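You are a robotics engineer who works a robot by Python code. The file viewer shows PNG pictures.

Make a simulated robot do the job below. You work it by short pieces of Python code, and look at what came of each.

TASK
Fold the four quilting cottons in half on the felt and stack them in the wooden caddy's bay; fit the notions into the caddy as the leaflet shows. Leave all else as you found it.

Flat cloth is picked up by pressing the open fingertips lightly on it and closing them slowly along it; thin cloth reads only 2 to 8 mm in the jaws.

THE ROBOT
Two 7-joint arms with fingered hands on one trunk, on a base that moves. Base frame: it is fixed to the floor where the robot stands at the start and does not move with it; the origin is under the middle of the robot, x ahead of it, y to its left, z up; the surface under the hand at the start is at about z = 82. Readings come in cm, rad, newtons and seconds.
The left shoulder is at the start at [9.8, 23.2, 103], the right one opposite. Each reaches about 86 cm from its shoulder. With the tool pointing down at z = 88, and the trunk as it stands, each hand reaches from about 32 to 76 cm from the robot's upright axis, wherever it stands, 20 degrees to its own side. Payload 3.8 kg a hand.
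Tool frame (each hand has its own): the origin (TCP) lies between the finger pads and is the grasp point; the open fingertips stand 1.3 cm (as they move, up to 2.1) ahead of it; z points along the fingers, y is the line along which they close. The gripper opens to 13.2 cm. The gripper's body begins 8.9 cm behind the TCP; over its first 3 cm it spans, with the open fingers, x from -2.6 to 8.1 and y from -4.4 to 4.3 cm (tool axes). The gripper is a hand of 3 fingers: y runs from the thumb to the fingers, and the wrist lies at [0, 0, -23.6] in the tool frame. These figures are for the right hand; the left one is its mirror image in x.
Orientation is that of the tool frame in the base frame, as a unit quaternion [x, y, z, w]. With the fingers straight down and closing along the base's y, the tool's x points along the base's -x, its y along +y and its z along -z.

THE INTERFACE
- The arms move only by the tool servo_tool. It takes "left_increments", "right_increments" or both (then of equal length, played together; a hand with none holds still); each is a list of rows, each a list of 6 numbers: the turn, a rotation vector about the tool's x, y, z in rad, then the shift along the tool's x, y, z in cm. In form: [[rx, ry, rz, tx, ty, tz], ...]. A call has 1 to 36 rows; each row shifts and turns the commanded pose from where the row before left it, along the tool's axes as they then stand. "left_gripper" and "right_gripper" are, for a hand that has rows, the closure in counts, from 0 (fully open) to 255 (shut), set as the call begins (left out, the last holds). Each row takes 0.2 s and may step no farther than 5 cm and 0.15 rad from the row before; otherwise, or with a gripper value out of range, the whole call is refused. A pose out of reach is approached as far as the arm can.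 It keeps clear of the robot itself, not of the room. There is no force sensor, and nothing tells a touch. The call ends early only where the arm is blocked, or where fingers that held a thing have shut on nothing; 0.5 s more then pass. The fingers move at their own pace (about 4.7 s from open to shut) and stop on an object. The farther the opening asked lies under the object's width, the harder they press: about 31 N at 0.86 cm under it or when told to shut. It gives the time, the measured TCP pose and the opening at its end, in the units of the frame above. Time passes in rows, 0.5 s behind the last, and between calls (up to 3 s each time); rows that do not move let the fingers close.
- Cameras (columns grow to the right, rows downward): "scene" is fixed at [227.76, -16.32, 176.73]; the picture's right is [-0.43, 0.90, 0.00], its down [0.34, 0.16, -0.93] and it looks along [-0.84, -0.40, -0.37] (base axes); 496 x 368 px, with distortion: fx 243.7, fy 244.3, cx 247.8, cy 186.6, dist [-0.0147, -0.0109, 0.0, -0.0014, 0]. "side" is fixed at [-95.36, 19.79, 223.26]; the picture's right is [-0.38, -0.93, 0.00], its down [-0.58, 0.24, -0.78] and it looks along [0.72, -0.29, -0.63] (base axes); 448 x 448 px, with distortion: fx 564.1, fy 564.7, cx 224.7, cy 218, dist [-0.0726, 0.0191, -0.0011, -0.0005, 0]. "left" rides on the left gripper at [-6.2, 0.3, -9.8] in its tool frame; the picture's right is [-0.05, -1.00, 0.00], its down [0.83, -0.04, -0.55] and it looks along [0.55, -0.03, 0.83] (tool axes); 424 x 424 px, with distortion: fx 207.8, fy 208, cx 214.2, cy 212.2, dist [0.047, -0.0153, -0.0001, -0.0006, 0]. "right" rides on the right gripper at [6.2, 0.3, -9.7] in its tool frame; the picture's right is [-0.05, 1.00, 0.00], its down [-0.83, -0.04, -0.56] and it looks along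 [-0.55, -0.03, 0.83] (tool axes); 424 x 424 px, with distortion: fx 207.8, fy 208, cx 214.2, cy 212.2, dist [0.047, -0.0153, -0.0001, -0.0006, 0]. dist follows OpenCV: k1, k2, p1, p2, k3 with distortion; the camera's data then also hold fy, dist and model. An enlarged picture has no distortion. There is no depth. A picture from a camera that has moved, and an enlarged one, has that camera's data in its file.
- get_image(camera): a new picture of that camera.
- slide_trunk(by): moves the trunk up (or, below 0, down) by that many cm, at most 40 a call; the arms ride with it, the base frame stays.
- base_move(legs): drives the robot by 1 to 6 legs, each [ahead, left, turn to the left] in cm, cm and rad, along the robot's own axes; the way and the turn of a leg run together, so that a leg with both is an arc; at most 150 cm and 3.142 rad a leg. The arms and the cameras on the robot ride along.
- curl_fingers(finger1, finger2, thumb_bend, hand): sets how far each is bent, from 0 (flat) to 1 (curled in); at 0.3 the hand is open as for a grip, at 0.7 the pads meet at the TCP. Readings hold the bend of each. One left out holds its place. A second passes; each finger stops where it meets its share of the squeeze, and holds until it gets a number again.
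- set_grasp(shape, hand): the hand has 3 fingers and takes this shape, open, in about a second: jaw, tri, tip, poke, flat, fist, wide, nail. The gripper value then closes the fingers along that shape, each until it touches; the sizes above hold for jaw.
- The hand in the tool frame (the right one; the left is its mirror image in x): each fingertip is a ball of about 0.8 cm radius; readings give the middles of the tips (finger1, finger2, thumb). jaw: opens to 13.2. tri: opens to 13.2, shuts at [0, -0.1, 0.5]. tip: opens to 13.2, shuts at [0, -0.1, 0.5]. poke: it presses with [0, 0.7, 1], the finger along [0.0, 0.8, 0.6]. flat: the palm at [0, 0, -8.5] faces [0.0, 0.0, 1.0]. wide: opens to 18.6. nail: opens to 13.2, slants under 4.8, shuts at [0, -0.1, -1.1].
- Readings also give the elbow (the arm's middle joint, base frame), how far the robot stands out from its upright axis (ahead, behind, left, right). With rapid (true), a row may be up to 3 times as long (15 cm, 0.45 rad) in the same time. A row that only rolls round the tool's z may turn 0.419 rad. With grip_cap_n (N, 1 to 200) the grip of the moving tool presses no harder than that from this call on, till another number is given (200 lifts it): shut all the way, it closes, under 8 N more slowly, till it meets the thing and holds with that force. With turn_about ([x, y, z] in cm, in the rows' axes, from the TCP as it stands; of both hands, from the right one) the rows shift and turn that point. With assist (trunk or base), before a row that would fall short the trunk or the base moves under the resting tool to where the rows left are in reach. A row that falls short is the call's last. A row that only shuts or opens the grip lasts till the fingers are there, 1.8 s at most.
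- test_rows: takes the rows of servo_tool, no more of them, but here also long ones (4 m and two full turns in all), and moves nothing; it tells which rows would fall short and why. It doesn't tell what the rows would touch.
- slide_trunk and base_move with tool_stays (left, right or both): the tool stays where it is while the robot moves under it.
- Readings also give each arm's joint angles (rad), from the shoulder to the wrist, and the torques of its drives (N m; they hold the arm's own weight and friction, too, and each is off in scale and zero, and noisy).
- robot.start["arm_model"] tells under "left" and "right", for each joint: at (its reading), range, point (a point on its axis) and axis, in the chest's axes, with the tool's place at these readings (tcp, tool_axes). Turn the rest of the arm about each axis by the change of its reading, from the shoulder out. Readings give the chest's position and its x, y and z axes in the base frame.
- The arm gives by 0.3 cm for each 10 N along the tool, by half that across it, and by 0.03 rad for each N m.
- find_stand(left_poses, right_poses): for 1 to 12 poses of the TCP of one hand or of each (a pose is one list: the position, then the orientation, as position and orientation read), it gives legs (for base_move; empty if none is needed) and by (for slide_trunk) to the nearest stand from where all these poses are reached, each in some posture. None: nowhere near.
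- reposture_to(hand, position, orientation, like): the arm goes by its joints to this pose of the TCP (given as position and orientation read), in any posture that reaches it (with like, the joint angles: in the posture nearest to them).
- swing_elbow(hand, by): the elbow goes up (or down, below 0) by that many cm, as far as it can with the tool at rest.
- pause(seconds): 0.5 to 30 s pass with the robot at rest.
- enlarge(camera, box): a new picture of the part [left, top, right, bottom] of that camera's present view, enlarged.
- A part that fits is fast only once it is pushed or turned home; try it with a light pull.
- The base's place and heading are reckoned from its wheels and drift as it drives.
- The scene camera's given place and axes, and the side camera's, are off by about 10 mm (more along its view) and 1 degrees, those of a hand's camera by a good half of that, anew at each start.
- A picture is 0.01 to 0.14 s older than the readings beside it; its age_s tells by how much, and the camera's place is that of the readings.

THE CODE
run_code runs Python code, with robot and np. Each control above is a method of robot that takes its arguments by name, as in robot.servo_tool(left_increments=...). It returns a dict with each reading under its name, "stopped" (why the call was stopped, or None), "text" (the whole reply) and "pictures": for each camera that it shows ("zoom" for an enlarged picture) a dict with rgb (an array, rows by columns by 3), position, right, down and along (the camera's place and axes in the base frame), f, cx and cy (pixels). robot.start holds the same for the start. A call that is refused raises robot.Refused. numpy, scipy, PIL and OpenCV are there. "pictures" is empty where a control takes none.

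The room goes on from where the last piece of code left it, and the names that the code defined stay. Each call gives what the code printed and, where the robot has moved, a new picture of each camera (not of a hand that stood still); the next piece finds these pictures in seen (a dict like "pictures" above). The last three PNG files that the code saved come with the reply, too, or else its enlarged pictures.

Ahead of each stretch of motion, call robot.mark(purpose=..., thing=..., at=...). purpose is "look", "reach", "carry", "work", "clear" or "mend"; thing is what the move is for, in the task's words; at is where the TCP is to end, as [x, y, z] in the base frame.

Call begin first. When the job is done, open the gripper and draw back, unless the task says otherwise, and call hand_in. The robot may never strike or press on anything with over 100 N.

Request:
begin()

```text
The code runs in /workdir/runs/start0.
time: 0.0
left_position: [42.28, 12.37, 99.81]
left_orientation: [0.0, 1.0, 0.001, -0.003]
left_grip_width: 13.19
left_shape: jaw
left_bend: [0.3, 0.3, 0.3]
left_fingertips: [[-1.2, 7.43, 0.56], [1.21, 7.4, 0.5], [-0.05, -7.46, 0.42]]
left_joint angles: [2.573, 1.208, -1.41, 1.941, -1.009, 1.695, -0.248]
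left_joint torques: [11.05, 0.41, 5.69, -3.74, 0.11, 0.02, 0.06]
left_elbow: [32.71, 40.21, 118.31]
right_position: [54.66, -26.32, 101.44]
right_orientation: [0.001, 1.0, -0.001, -0.003]
right_grip_width: 13.19
right_shape: jaw
right_bend: [0.3, 0.3, 0.3]
right_fingertips: [[1.19, 7.42, 0.41], [-1.17, 7.42, 0.46], [0.02, -7.54, 0.35]]
right_joint angles: [2.67, 1.302, -1.761, 1.456, -1.086, 1.744, 2.25]
right_joint torques: [12.22, -1.03, 6.02, -1.56, 0.07, 0.03, 0.1]
right_elbow: [30.49, -42.5, 118.8]
trunk travel left (down, up): [-31.5, 16.7]
robot x, y, heading: [-0.08, -0.16, 0.005]
stands out: [60.0, 29.0, 46.0, 50.0]
chest position: [5.26, -0.01, 101.56]
chest axes: [[0.8518, 0.0, -0.5239], [0.0, 1.0, 0.0], [0.5239, 0.0, 0.8518]]
at 0 s; pictures: scene, right, left, side
```

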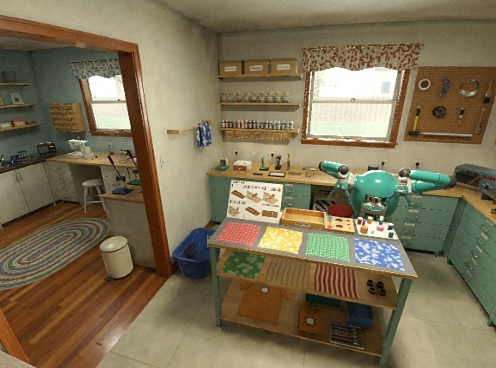

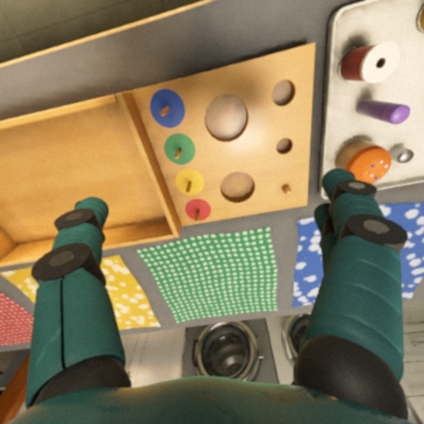

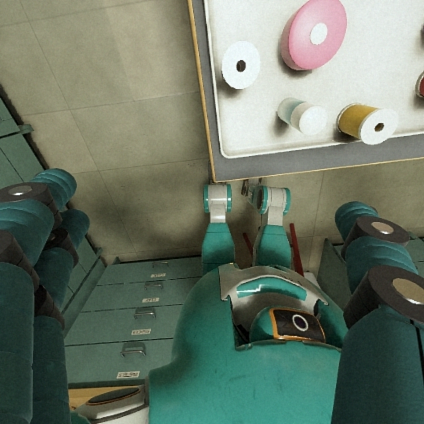

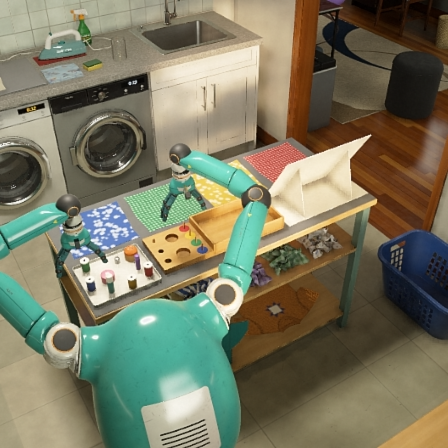

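```python
from PIL import Image
import cv2
def sv(p,name):
    Image.fromarray(p['rgb']).save(name)
r=robot.enlarge(camera='scene',box=[220,175,292,229])
print(r.keys(), r['pictures'].keys(), r['pictures']['zoom']['rgb'].shape)
print({k:v for k,v in r['pictures']['zoom'].items() if k!='rgb'})
sv(r['pictures']['zoom'],'leaf.png')
r=robot.enlarge(camera='scene',box=[200,160,430,310])
sv(r['pictures']['zoom'],'table.png')
r=robot.enlarge(camera='side',box=[40,130,260,330])
sv(r['pictures']['zoom'],'side.png')
print(robot.start.keys())
print(robot.start['arm_model'])
for c,p in robot.start['pictures'].items(): print(c,{k:v for k,v in p.items() if k!='rgb'})
```

```text
dict_keys(['stopped', 'text', '6.83 times; it has an f, cx and cy of its own', 'pictures']) dict_keys(['zoom']) (369, 496, 3)
{'position': array([227.76, -16.32, 176.73]), 'right': array([-0.4293,  0.9031,  0.    ]), 'down': array([ 0.3363,  0.1599, -0.9281]), 'along': array([-0.8382, -0.3984, -0.3724]), 'f': 1664.9, 'cx': 191.4, 'cy': 79.0, 'age_s': 0.1}
dict_keys(['stopped', 'text', 'time', 'left_position', 'left_orientation', 'left_grip_width', 'left_shape', 'left_bend', 'left_fingertips', 'left_joint angles', 'left_joint torques', 'left_elbow', 'right_position', 'right_orientation', 'right_grip_width', 'right_shape', 'right_bend', 'right_fingertips', 'right_joint angles', 'right_joint torques', 'right_elbow', 'trunk travel left (down, up)', 'robot x, y, heading', 'stands out', 'chest position', 'chest axes', 'pictures', 'arm_model'])
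{'left': {'at': [2.57331, 1.20794, -1.4104, 1.94028, -1.00845, 1.69437, -0.24784], 'range': [[-1.15192, 2.96706], [-0.40143, 2.56563], [-2.56563, 2.56563], [0.03491, 2.51327], [-2.86234, 2.86234], [-2.00713, 2.00713], [-3.00197, 3.00197]], 'point': [[2.0, 17.39, 0.0], [3.1, 23.18, 3.59], [6.3, 28.98, 10.64], [14.61, 40.15, 28.64], [17.22, 31.79, 33.41], [20.16, 12.32, 38.07], [23.02, 12.33, 33.37]], 'axis': [[0.0, -0.9553, -0.2955], [-0.8428, -0.159, 0.5141], [-0.3312, -0.5998, -0.7284], [0.8998, 0.0317, -0.4352], [-0.1453, 0.9622, -0.2303], [0.8278, 0.2457, 0.5044], [-0.5199, -0.002, 0.8542]], 'slides': [False, False, False, False, False, False, False], 'tcp': [32.44, 12.36, 17.88], 'tool_axes': [[-0.8542, -0.0005, -0.5199], [-0.0015, 1.0, 0.0015], [0.5199, 0.002, -0.8542]]}, 'right': {'at': [2.66966, 1.30219, -1.76016, 1.4563, -1.08507, 1.74341, 2.25025], 'range': [[-1.15192, 2.96706], [-0.40143, 2.56563], [-2.56563, 2.56563], [0.03491, 2.51327], [-2.86234, 2.86234], [-2.00713, 2.00713], [-3.00197, 3.00197]], 'point': [[2.0, -17.39, 0.0], [2.93, -23.15, 3.68], [5.3, -29.57, 10.52], [12.43, -42.47, 27.86], [18.38, -38.78, 34.96], [29.88, -26.28, 45.97], [32.73, -26.29, 41.27]], 'axis': [[0.0, -0.9553, 0.2955], [0.8907, -0.1343, -0.4343], [0.2448, -0.6632, 0.7072], [-0.8026, 0.2705, 0.5316], [0.5683, 0.6174, 0.5439], [-0.5348, 0.7795, -0.3261], [0.5184, -0.002, -0.8551]], 'slides': [False, False, False, False, False, False, False], 'tcp': [42.13, -26.33, 25.76], 'tool_axes': [[-0.8551, 0.0025, -0.5184], [0.0032, 1.0, -0.0004], [0.5184, -0.002, -0.8551]]}}
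scene {'position': array([227.76, -16.32, 176.73]), 'right': array([-0.4293,  0.9031,  0.    ]), 'down': array([ 0.3363,  0.1599, -0.9281]), 'along': array([-0.8382, -0.3984, -0.3724]), 'f': 243.7, 'cx': 247.8, 'cy': 186.6, 'fy': 244.3, 'dist': array([-0.0147, -0.0109,  0.    , -0.0014,  0.    ]), 'model': 'radial', 'age_s': 0.1}
right {'position': array([ 48.38, -25.9 , 111.15]), 'right': array([ 0.0549,  0.9985, -0.0026]), 'down': array([ 0.8336, -0.0444,  0.5506]), 'along': array([ 0.5497, -0.0324, -0.8347]), 'f': 207.8, 'cx': 214.2, 'cy': 212.2, 'fy': 208.0, 'dist': array([ 0.047 , -0.0153, -0.0001, -0.0006,  0.    ]), 'model': 'radial', 'age_s': 0.021}
left {'position': array([ 48.47,  12.67, 109.43]), 'right': array([ 0.0518, -0.9986, -0.0021]), 'down': array([-0.8284, -0.0441,  0.5584]), 'along': array([-0.5577, -0.0272, -0.8296]), 'f': 207.8, 'cx': 214.2, 'cy': 212.2, 'fy': 208.0, 'dist': array([ 0.047 , -0.0153, -0.0001, -0.0006,  0.    ]), 'model': 'radial', 'age_s': 0.036}
side {'position': array([-95.36,  19.79, 223.26]), 'right': array([-0.376 , -0.9266,  0.    ]), 'down': array([-0.5809,  0.2358, -0.7791]), 'along': array([ 0.7219, -0.293 , -0.627 ]), 'f': 564.1, 'cx': 224.7, 'cy': 218.0, 'fy': 564.7, 'dist': array([-0.0726,  0.0191, -0.0011, -0.0005,  0.    ]), 'model': 'radial', 'age_s': 0.112}
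at 0 s; pictures: leaf.png, table.png, side.png
```

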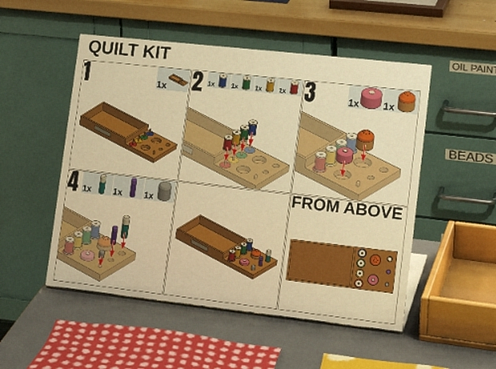

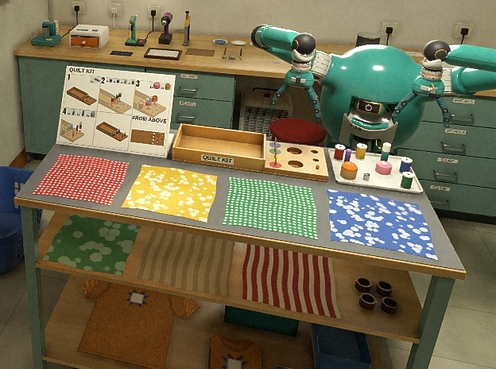

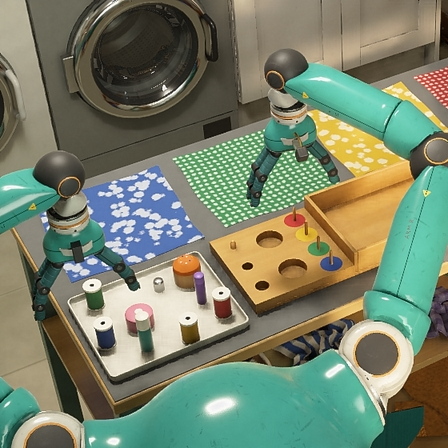

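```python
def Z(cam,box,name,s=2):
    r=robot.enlarge(camera=cam,box=box)
    p=r['pictures']['zoom']
    im=Image.fromarray(p['rgb']); im=im.resize((im.width*s,im.height*s),Image.LANCZOS); im.save(name)
    return p
Z('scene',[244,182,284,206],'a.png')
Z('scene',[225,197,265,221],'b.png')
Z('scene',[245,197,285,225],'c.png')
```

```text
at 0 s; pictures: a.png, b.png, c.png
```

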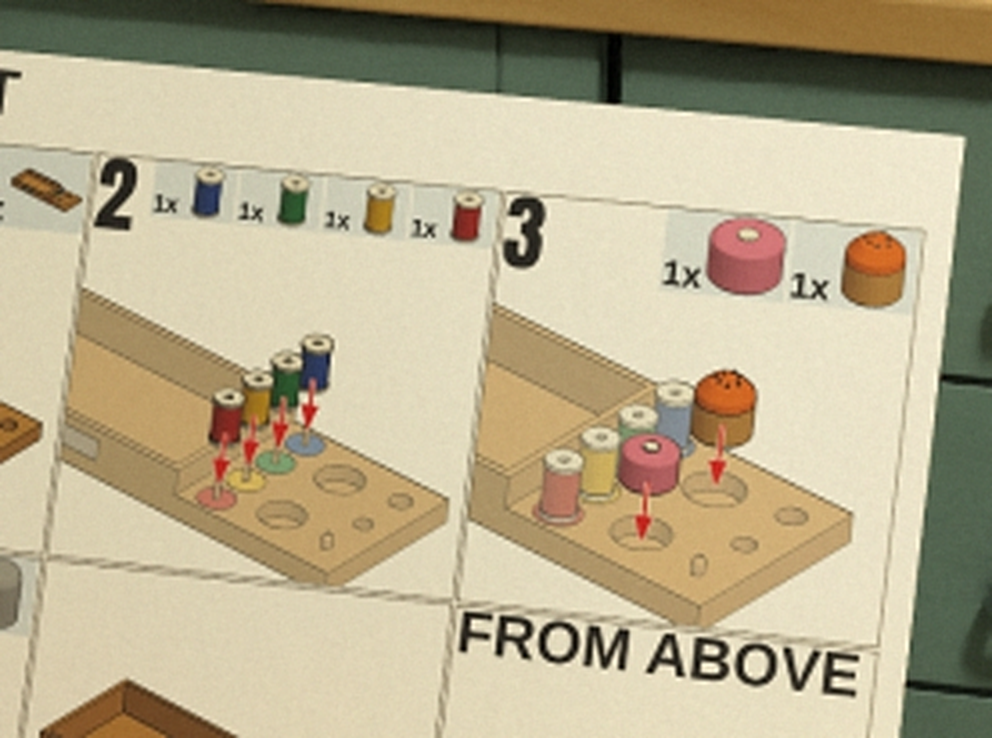

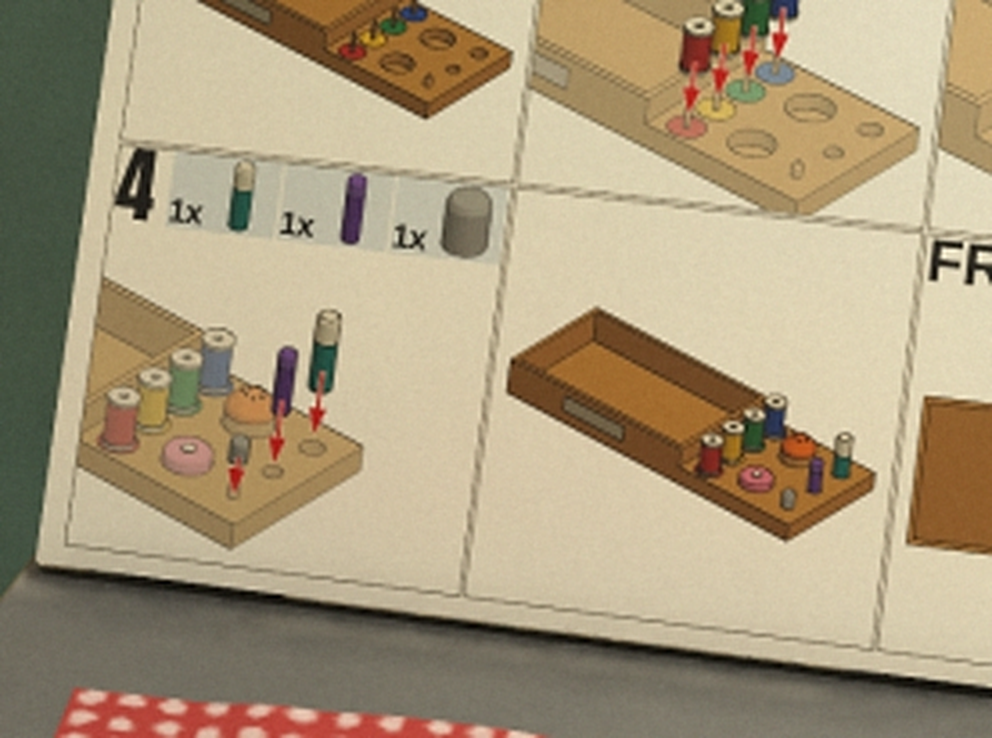

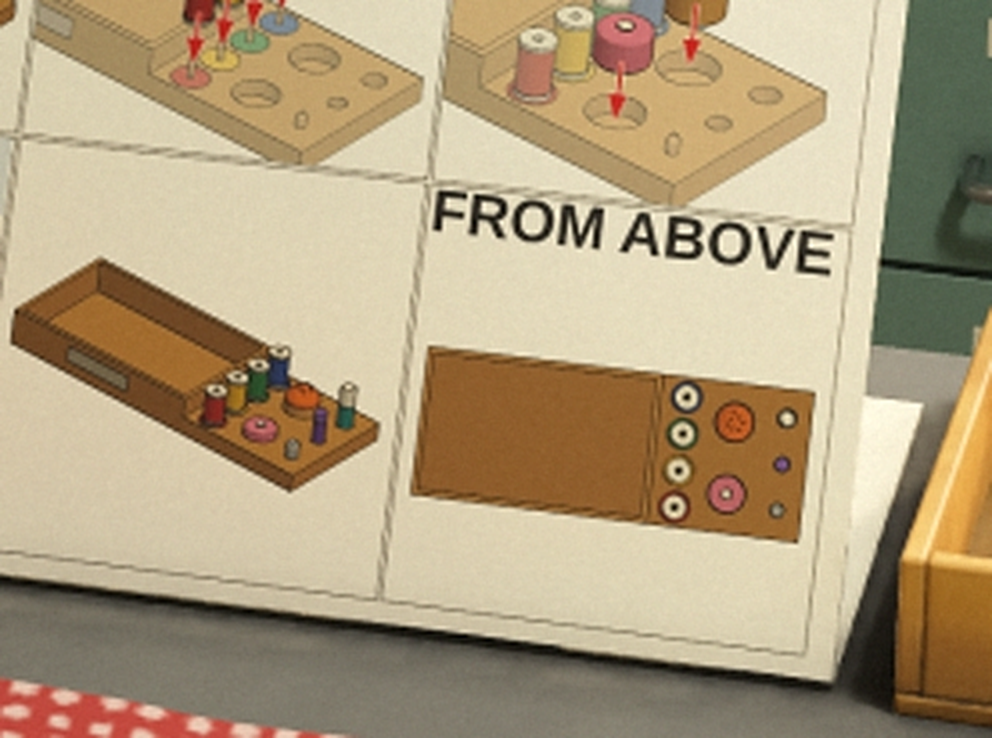

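```python
pt=Z('side',[66,240,166,320],'a.png')
pc=Z('side',[136,205,226,285],'b.png')
ps=Z('scene',[318,210,402,246],'c.png')
```

```text
at 0 s; pictures: a.png, b.png, c.png
```

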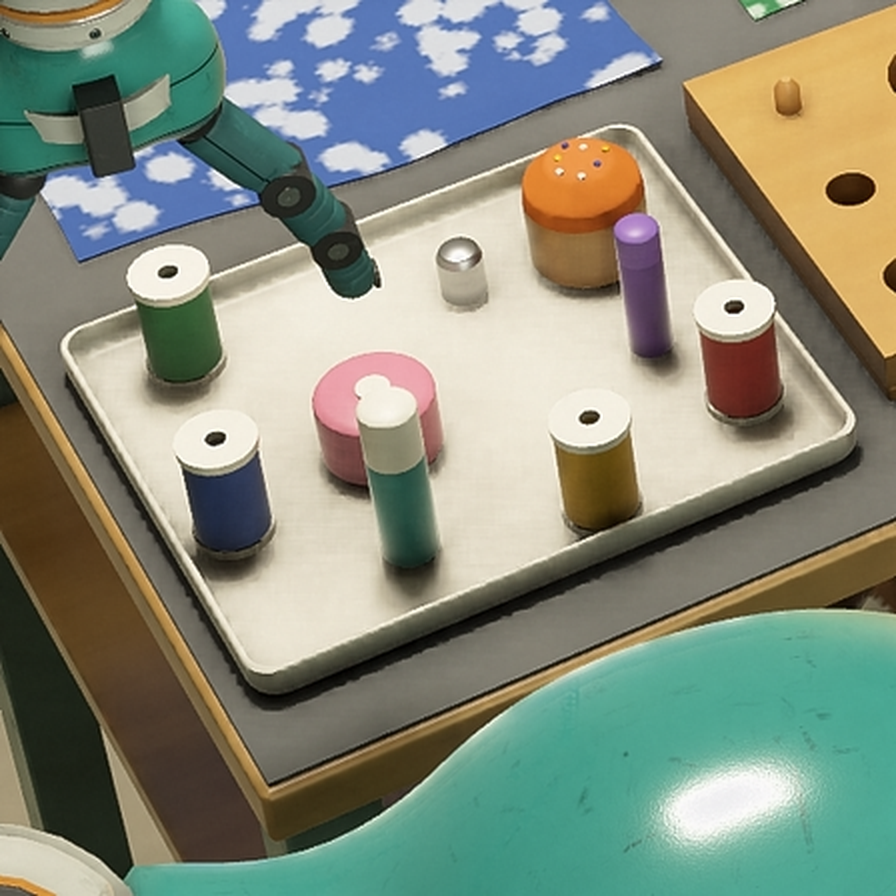

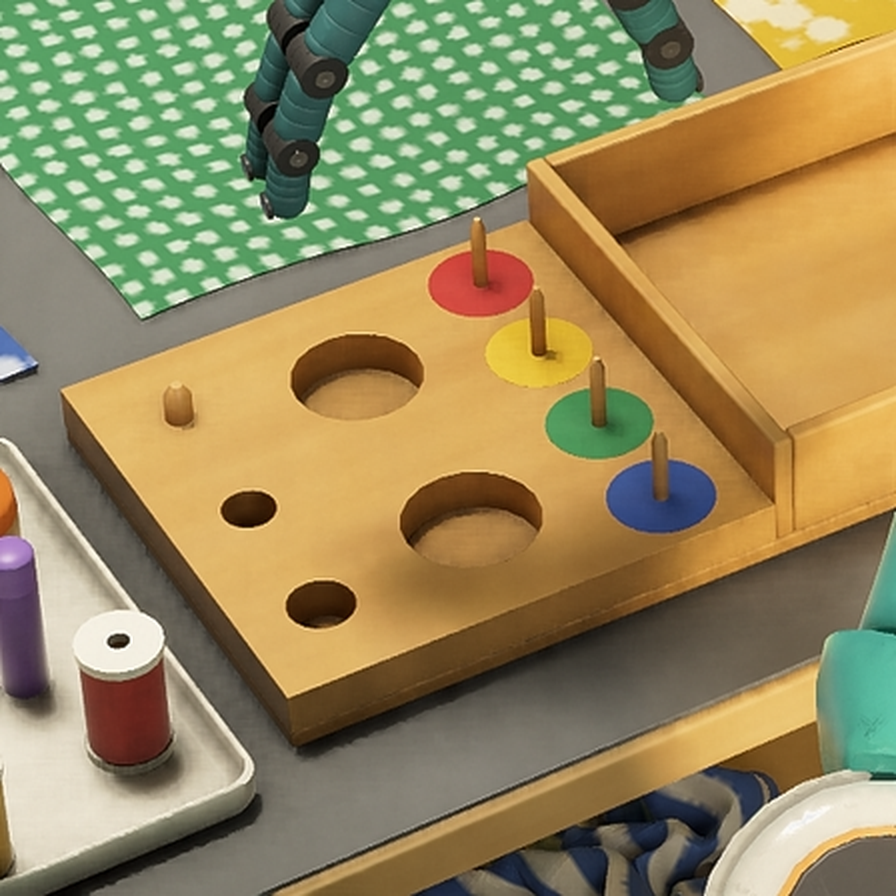

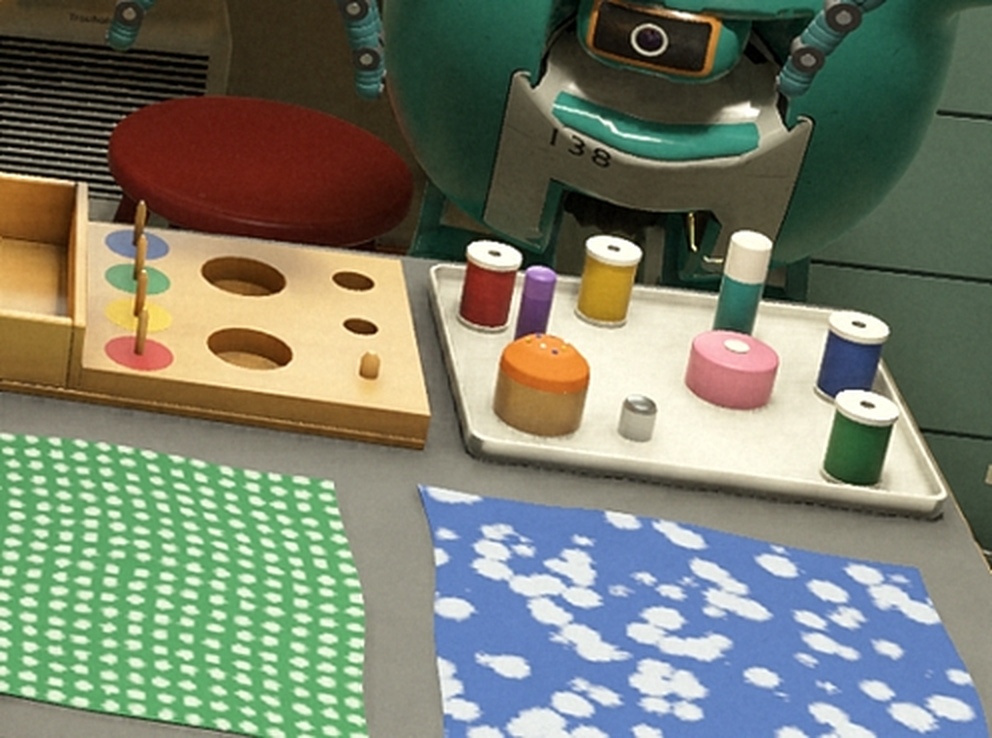

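```python
ZP={}
def Z(cam,box,name,s=2,key=None):
    r=robot.enlarge(camera=cam,box=box)
    p=r['pictures']['zoom']
    im=Image.fromarray(p['rgb']); im=im.resize((im.width*s,im.height*s),Image.LANCZOS); im.save(name)
    p=dict(p); p['s']=s; p['cam']=cam
    if key: ZP[key]=p
    return p
for k,p,c in (('side_tray',pt,'side'),('side_caddy',pc,'side'),('scene_tray',ps,'scene')):
    p=dict(p); p['s']=2; p['cam']=c; ZP[k]=p
Z('side',[180,130,320,270],'a.png',key='side_bay')
Z('scene',[205,200,325,280],'b.png',key='scene_l')
Z('scene',[300,205,425,290],'c.png',key='scene_r')
```

```text
at 0 s; pictures: a.png, b.png, c.png
```

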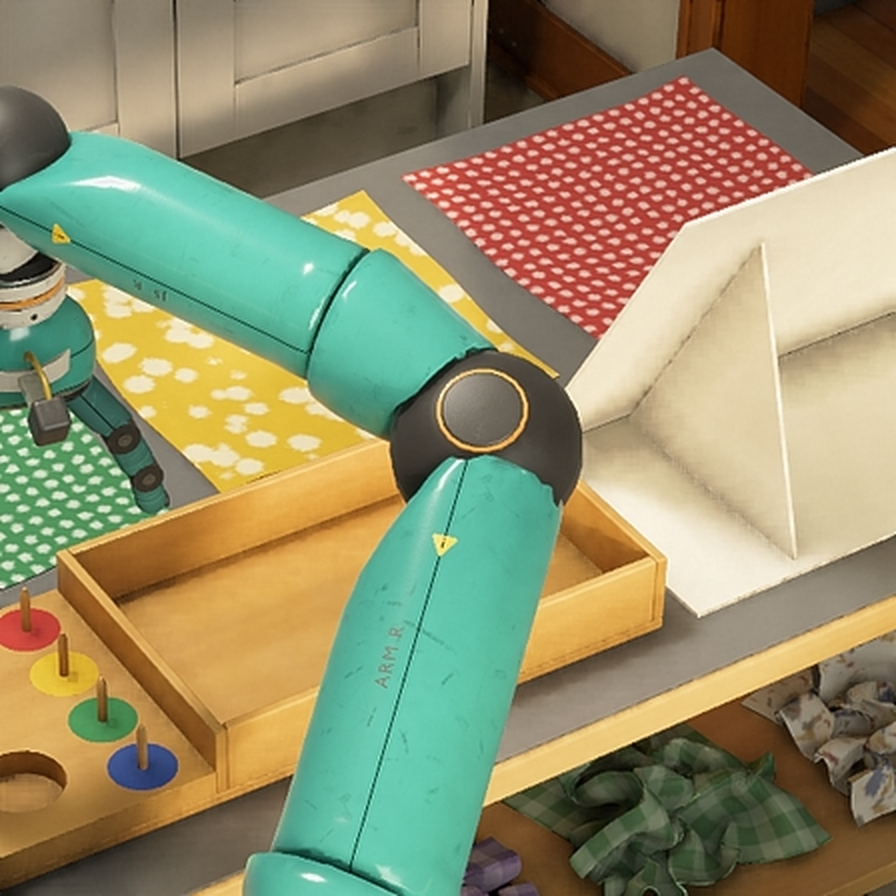

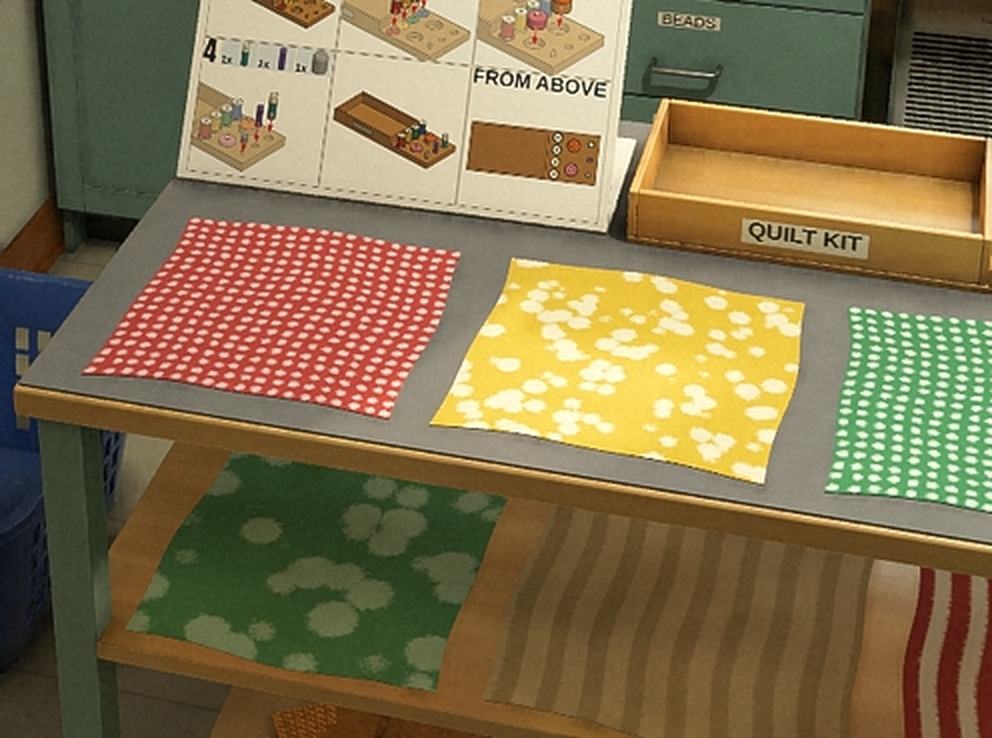

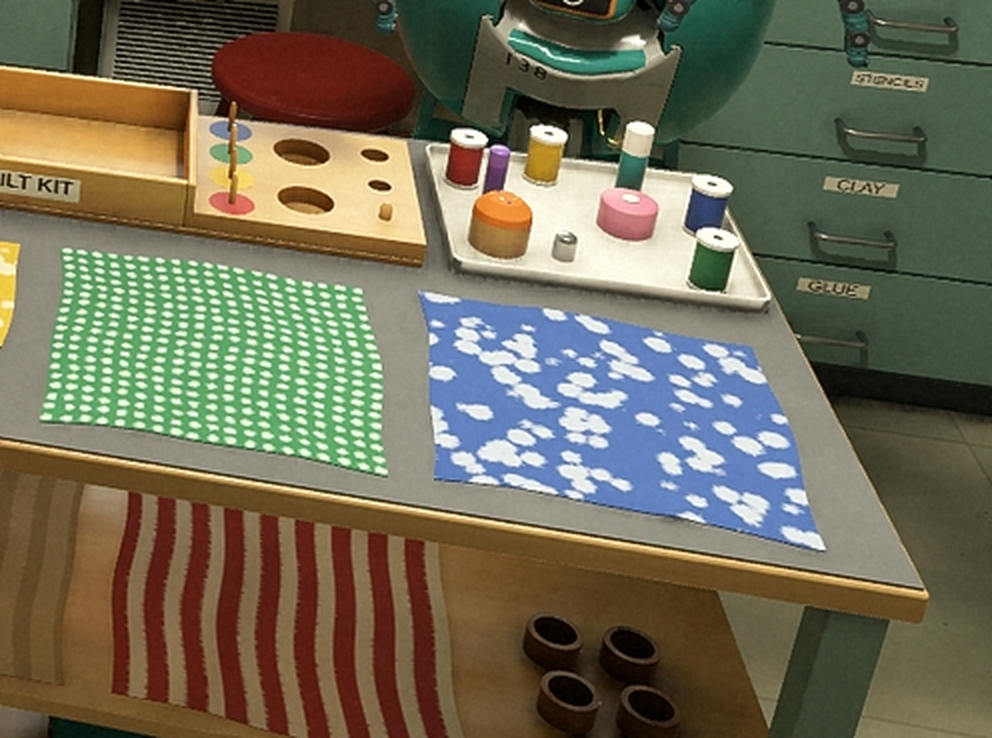

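```python
Z('right',[0,0,424,424],'a.png',key='r0')
Z('left',[190,0,424,234],'b.png',key='l0')
Z('side',[40,160,200,320],'c.png',key='side_hands')
for k,p in ZP.items(): print(k,p['rgb'].shape,p['f'],p['cx'],p['cy'])
```

```text
side_tray (448, 448, 3) 2496.7 708.1 -52.4
side_caddy (448, 448, 3) 2800.2 441.6 89.7
scene_tray (369, 496, 3) 1409.4 -407.0 -56.6
side_bay (448, 448, 3) 1799.5 142.6 281.4
scene_l (369, 496, 3) 1003.0 176.2 -36.1
scene_r (369, 496, 3) 940.6 -202.1 -53.9
r0 (424, 424, 3) 214.3 213.7 212.1
l0 (424, 424, 3) 386.5 44.9 382.7
side_hands (448, 448, 3) 1561.3 516.1 162.1
at 0 s; pictures: a.png, b.png, c.png
```

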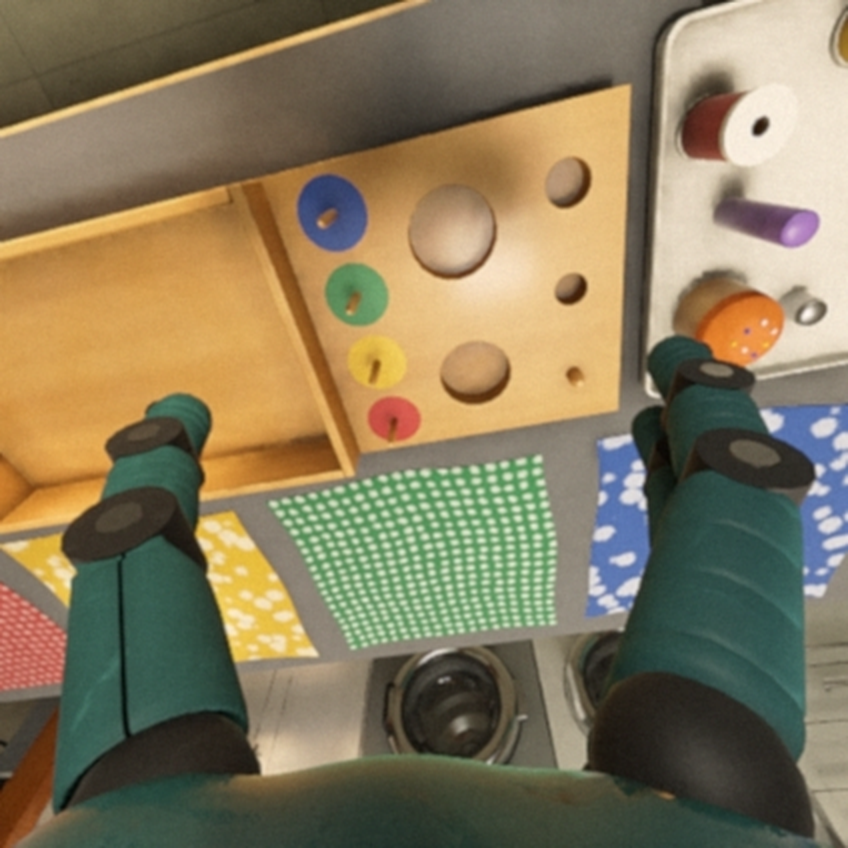

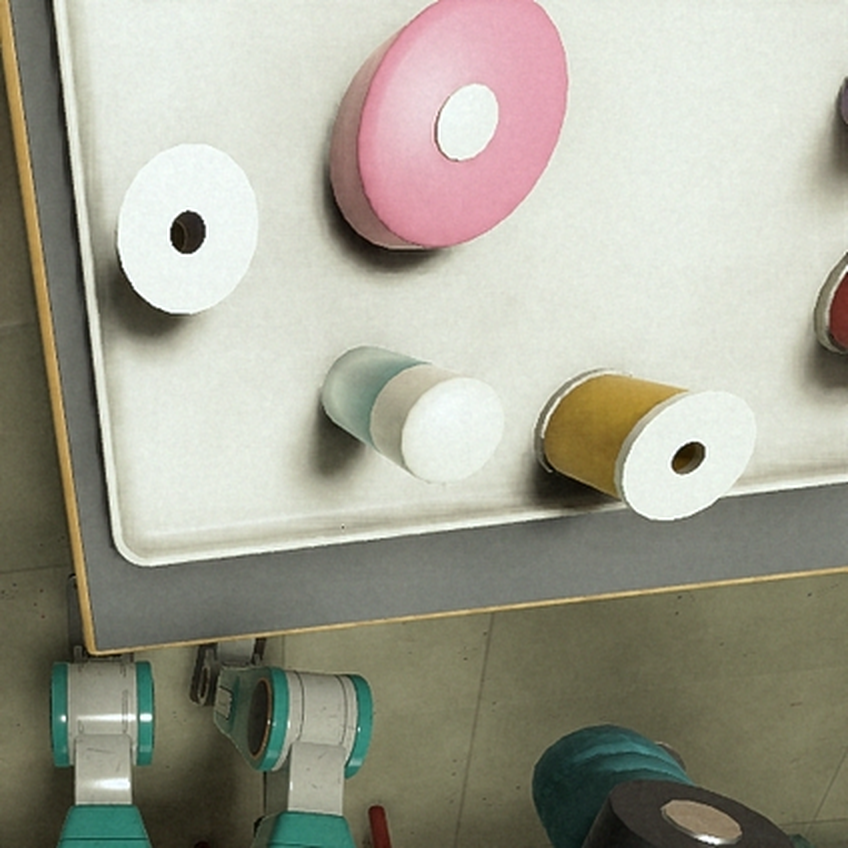

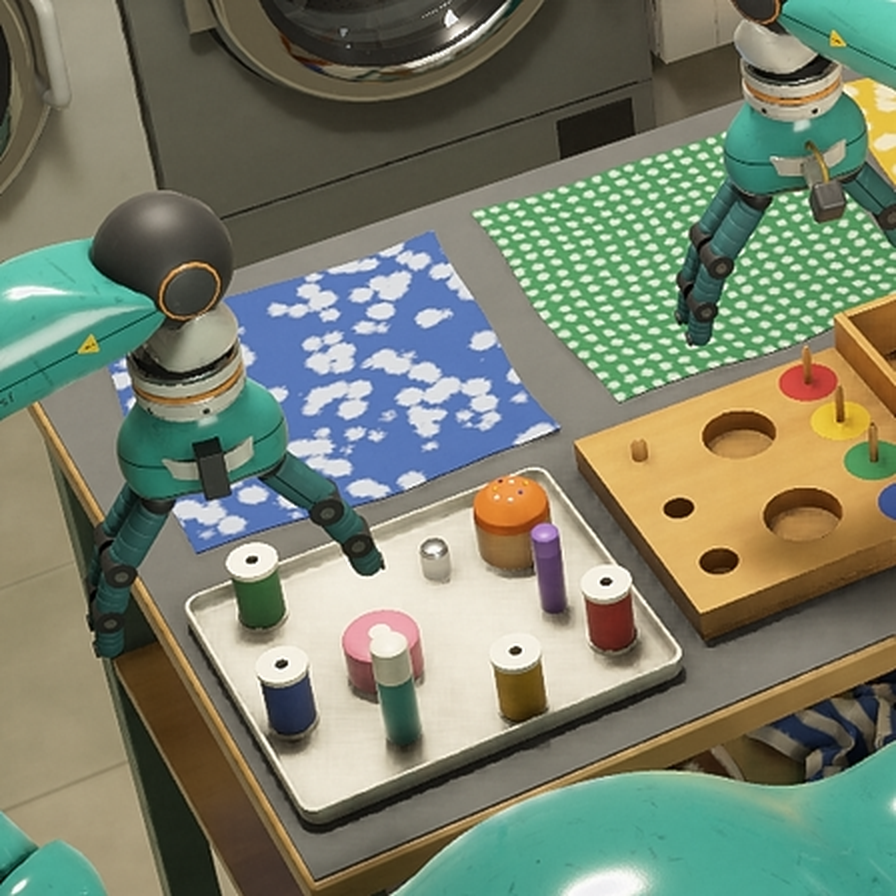

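```python
from scipy.spatial.transform import Rotation as Rot
from scipy.optimize import least_squares
OBS={
'side_tray':dict(sp_g=(168,271),sp_b=(215,438),sp_y=(589,417),sp_r=(734,307),glue=(386,403),needle=(638,226),thim=(459,248),pinc=(582,160),tape=(373,386),cFL=(685,83),tpeg=(787,79),h_n=(850,188),bNR=(662,62),bNL=(79,260),gNL=(754,19),tNL=(272,786)),
'side_caddy':dict(cFL=(62,390),cNL=(289,697),h_n=(248,509),h_g=(321,604),w_t=(357,376),w_p=(471,519),d_r=(481,283),d_y=(539,352),d_g=(599,423),d_b=(661,495),p_r=(478,218),p_y=(537,287),p_g=(597,357),p_b=(659,433),tpeg=(177,383),gNL=(143,319),bNR=(38,368),sp_r=(119,640),wFL=(528,163)),
'scene_tray':dict(sp_r=(494,254),sp_y=(613,248),sp_b=(858,324),sp_g=(867,405),glue=(750,238),needle=(540,269),thim=(640,400),tape=(736,345),pinc=(546,341),cFL=(430,415),cNL=(401,260),h_n=(360,326),h_g=(353,281),w_t=(249,348),w_p=(243,276),d_r=(139,353),d_y=(138,316),d_g=(137,279),d_b=(136,244),p_r=(143,309),p_b=(141,201),tpeg=(370,352),gNL=(334,481),bNR=(418,485),bNL=(919,568),wFL=(84,322),wNL=(87,183)),
'r0':dict(d_b=(332,212),d_g=(357,294),d_y=(377,362),d_r=(394,419),w_t=(475,372),w_p=(452,230),h_g=(568,182),h_n=(570,288),cNL=(630,85),cFL=(618,410),sp_r=(761,125),needle=(802,229),thim=(812,311),gNL=(541,456),gNR=(270,502),gFR=(351,649),gFL=(556,624),bNR=(598,439),bFR=(586,616),yNL=(234,512),yFL=(318,655)),
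'l0':dict(sp_b=(188,232),sp_y=(688,457),tape=(467,121),glue=(452,429),tNL=(95,650)),
'side_hands':dict(bFR=(435,232),gFL=(472,213),bNR=(560,428),gNL=(619,402),bNL=(196,552)),
'side_bay':dict(rFL=(402,177),rFR=(686,76),yFL=(69,285),yFR=(362,190),yNL=(220,492),yNR=(558,374),tFR=(713,48),wFL=(58,553),wNR=(666,560),lfB=(699,616),lfTL=(686,225),wNL=(217,727)),
'scene_l':dict(rNR=(190,218),rNL=(461,252),rFL=(390,418),rFR=(82,374),yNR=(512,258),yNL=(804,303),yFL=(765,484),yFR=(430,424),gNR=(850,307),gFR=(826,492),tFR=(17,383),wNR=(661,99),wFR=(629,192),lfB=(636,140),lfFL=(604,230),lfFR=(176,176)),
'scene_r':dict(gNR=(63,249),gNL=(362,288),gFL=(388,476),gFR=(40,421),bNR=(418,291),bNL=(752,346),bFL=(826,550),bFR=(434,479),tFL=(925,589)),
}
pl=Z('scene',[220,175,292,229],'a.png',key='scene_leaf')
OBS['scene_leaf']=dict(lfTL=(864,130),lfTR=(160,68),lfFL=(804,662),lfFR=(92,572))
CAMS=['scene','side','left','right']
def campose(p,corr):
    R=np.array([p['right'],p['down'],p['along']]).T
    U,_,Vt=np.linalg.svd(R); R=U@Vt
    c=corr[p['cam']]
    return R@Rot.from_rotvec(c[:3]).as_matrix(), np.array(p['position'])+R@c[3:]
def proj(p,X,corr):
    R,t=campose(p,corr); q=(np.atleast_2d(X)-t)@R
    uv=np.stack([p['f']*q[:,0]/q[:,2]+p['cx'],p['f']*q[:,1]/q[:,2]+p['cy']],1)
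    return ((uv+0.5)*p['s']-0.5).squeeze()
def ray(p,uv,corr):
    R,t=campose(p,corr); u=(np.array(uv,float)+0.5)/p['s']-0.5
    d=R@np.array([(u[0]-p['cx'])/p['f'],(u[1]-p['cy'])/p['f'],1]); return t,d/np.linalg.norm(d)
def onz(p,uv,z,corr):
    t,d=ray(p,uv,corr); return t+d*(z-t[2])/d[2]
C0={c:np.zeros(6) for c in CAMS}
names=sorted({n for o in OBS.values() for n in o})
onTable=[n for n in names if n[0] in 'rygbt' and n[1:] in('NL','NR','FL','FR')]+['lfFL','lfFR','lfB']
groups=[onTable,['cFL','cNL','h_n','h_g','w_t','w_p','d_r','d_y','d_g','d_b'],['sp_r','sp_y','sp_g','sp_b'],['wFL','wNL','wNR','wFR'],['p_r','p_y','p_g','p_b'],['lfTL','lfTR']]
X0={}
for n in names:
    k=[k for k in OBS if n in OBS[k]][0]; X0[n]=onz(ZP[k],OBS[k][n],84,C0)
def unpack(x):
    corr={c:x[6*i:6*i+6] for i,c in enumerate(CAMS)}
    P={n:x[24+3*i:27+3*i] for i,n in enumerate(names)}
    return corr,P
def res(x):
    corr,P=unpack(x); r=[]
    for k,o in OBS.items():
        ns=list(o); e=proj(ZP[k],np.array([P[n] for n in ns]),corr)-np.array([o[n] for n in ns]); r+=list(e.ravel()/1.5)
    for c in CAMS:
        s=1 if c in('scene','side') else 0.6
        r+=list(corr[c][:3]/(0.012*s))+list(corr[c][3:]/(np.array([.7,.7,1.5])*s))
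    for g in groups:
        z=np.array([P[n][2] for n in g]); r+=list((z-z.mean())/0.08)
    return np.array(r)
x0=np.concatenate([np.zeros(24)]+[X0[n] for n in names])
sol=least_squares(res,x0,loss='soft_l1')
corr,P=unpack(sol.x)
np.set_printoptions(precision=2,suppress=True,linewidth=160)
for c in CAMS: print(c,np.degrees(corr[c][:3]),corr[c][3:])
for n in names: print(n,P[n])
for k,o in OBS.items():
    e={n:np.round(proj(ZP[k],P[n],corr)-o[n],1) for n in o}
    print(k,{n:v for n,v in e.items() if np.abs(v).max()>3})
```

```text
scene [ 0.18 -0.19  0.52] [-0.17 -0.06  0.03]
side [ 0.27 -0.03  0.1 ] [0.6  0.22 0.23]
left [-0.03 -0.46 -0.11] [ 0.11 -0.1   0.59]
right [ 0.03 -0.18  0.04] [ 0.45  0.14 -0.95]
bFL [92.59 16.08 82.12]
bFR [95.76 -9.74 82.07]
bNL [66.79 13.38 82.13]
bNR [ 69.77 -12.4   82.21]
cFL [ 65.39 -12.37  84.54]
cNL [ 46.14 -15.28  84.55]
d_b [ 51.09 -31.28  84.6 ]
d_g [ 55.84 -30.55  84.57]
d_r [ 65.36 -29.12  84.57]
d_y [ 60.63 -29.83  84.55]
gFL [ 97.01 -12.94  82.11]
gFR [101.46 -38.45  82.11]
gNL [ 71.17 -16.97  82.12]
gNR [ 75.64 -42.31  82.13]
glue [45.18  4.39 90.09]
h_g [ 50.29 -17.84  84.55]
h_n [ 56.23 -16.93  84.56]
lfB [ 53.71 -68.71  82.14]
lfFL [ 71.99 -65.65  82.12]
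lfFR [  79.41 -106.98   82.12]
lfTL [ 57.84 -67.9  108.49]
lfTR [  65.12 -109.25  108.49]
needle [52.56 -7.33 88.95]
p_b [ 51.02 -31.27  87.75]
p_g [ 55.93 -30.61  87.74]
p_r [ 65.43 -29.18  87.74]
p_y [ 60.64 -29.9   87.74]
pinc [58.87 -6.57 87.47]
rFL [106.64 -71.84  82.13]
rFR [111.56 -97.4   82.11]
rNL [ 80.94 -76.4   82.12]
rNR [  85.79 -101.88   82.12]
sp_b [48.58 10.55 87.4 ]
sp_g [58.75 10.41 87.37]
sp_r [48.21 -9.9  87.38]
sp_y [44.39 -3.06 87.41]
tFL [94.26 21.84 82.12]
tFR [ 114.84 -101.45   82.07]
tNL [35.43 11.98 82.03]
tape [51.03  4.16 85.61]
thim [58.67 -1.06 84.64]
tpeg [ 62.2  -16.11  86.15]
wFL [ 68.18 -32.21  87.5 ]
wFR [ 73.34 -63.21  87.48]
wNL [ 49.46 -35.2   87.53]
wNR [ 53.77 -66.13  87.41]
w_p [ 52.51 -24.35  84.57]
w_t [ 61.86 -22.97  84.57]
yFL [102.62 -43.07  82.16]
yFR [106.15 -68.54  82.14]
yNL [ 76.67 -46.03  82.14]
yNR [ 80.15 -71.75  82.15]
side_tray {}
side_caddy {}
scene_tray {}
r0 {}
l0 {}
side_hands {}
side_bay {'yFL': array([-24.3,   5.8])}
scene_l {'yFL': array([-4.1, -0.2])}
scene_r {}
scene_leaf {}
at 0 s; pictures: a.png
```

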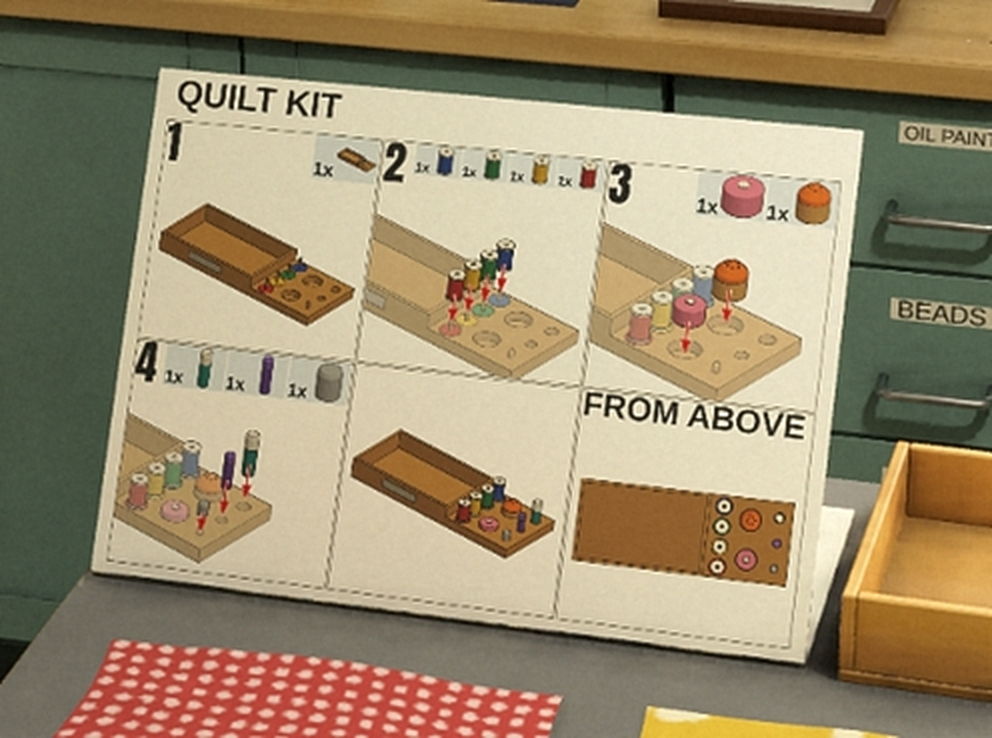

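```python
Z('scene',[250,120,496,368],'a.png',key='scene_room')
Z('side',[0,0,448,448],'b.png',key='side_room')
Z('left',[0,0,424,424],'c.png',key='l_room')
for x in (70,76,80,85,90):
    r=robot.find_stand(left_poses=[[x,12,83,0,1,0,0]],right_poses=[[x,-12,83,0,1,0,0]])
    print(x,r['text'])
```

```text
70 legs: [[37.5, 45.0, 0.0], [0.0, 0.0, -0.524]]
by: 0.0
76 legs: [[45.0, 45.0, 0.0], [0.0, 0.0, -0.524]]
by: 0.0
80 legs: [[52.5, 45.0, 0.0], [0.0, 0.0, -0.524]]
by: 0.0
85 legs: [[52.5, 45.0, 0.0], [0.0, 0.0, -0.524]]
by: 0.0
90 legs: [[52.5, 45.0, 0.0], [0.0, 0.0, -0.524]]
by: 0.0
at 0 s; pictures: scene, side, a.png, b.png, c.png
```

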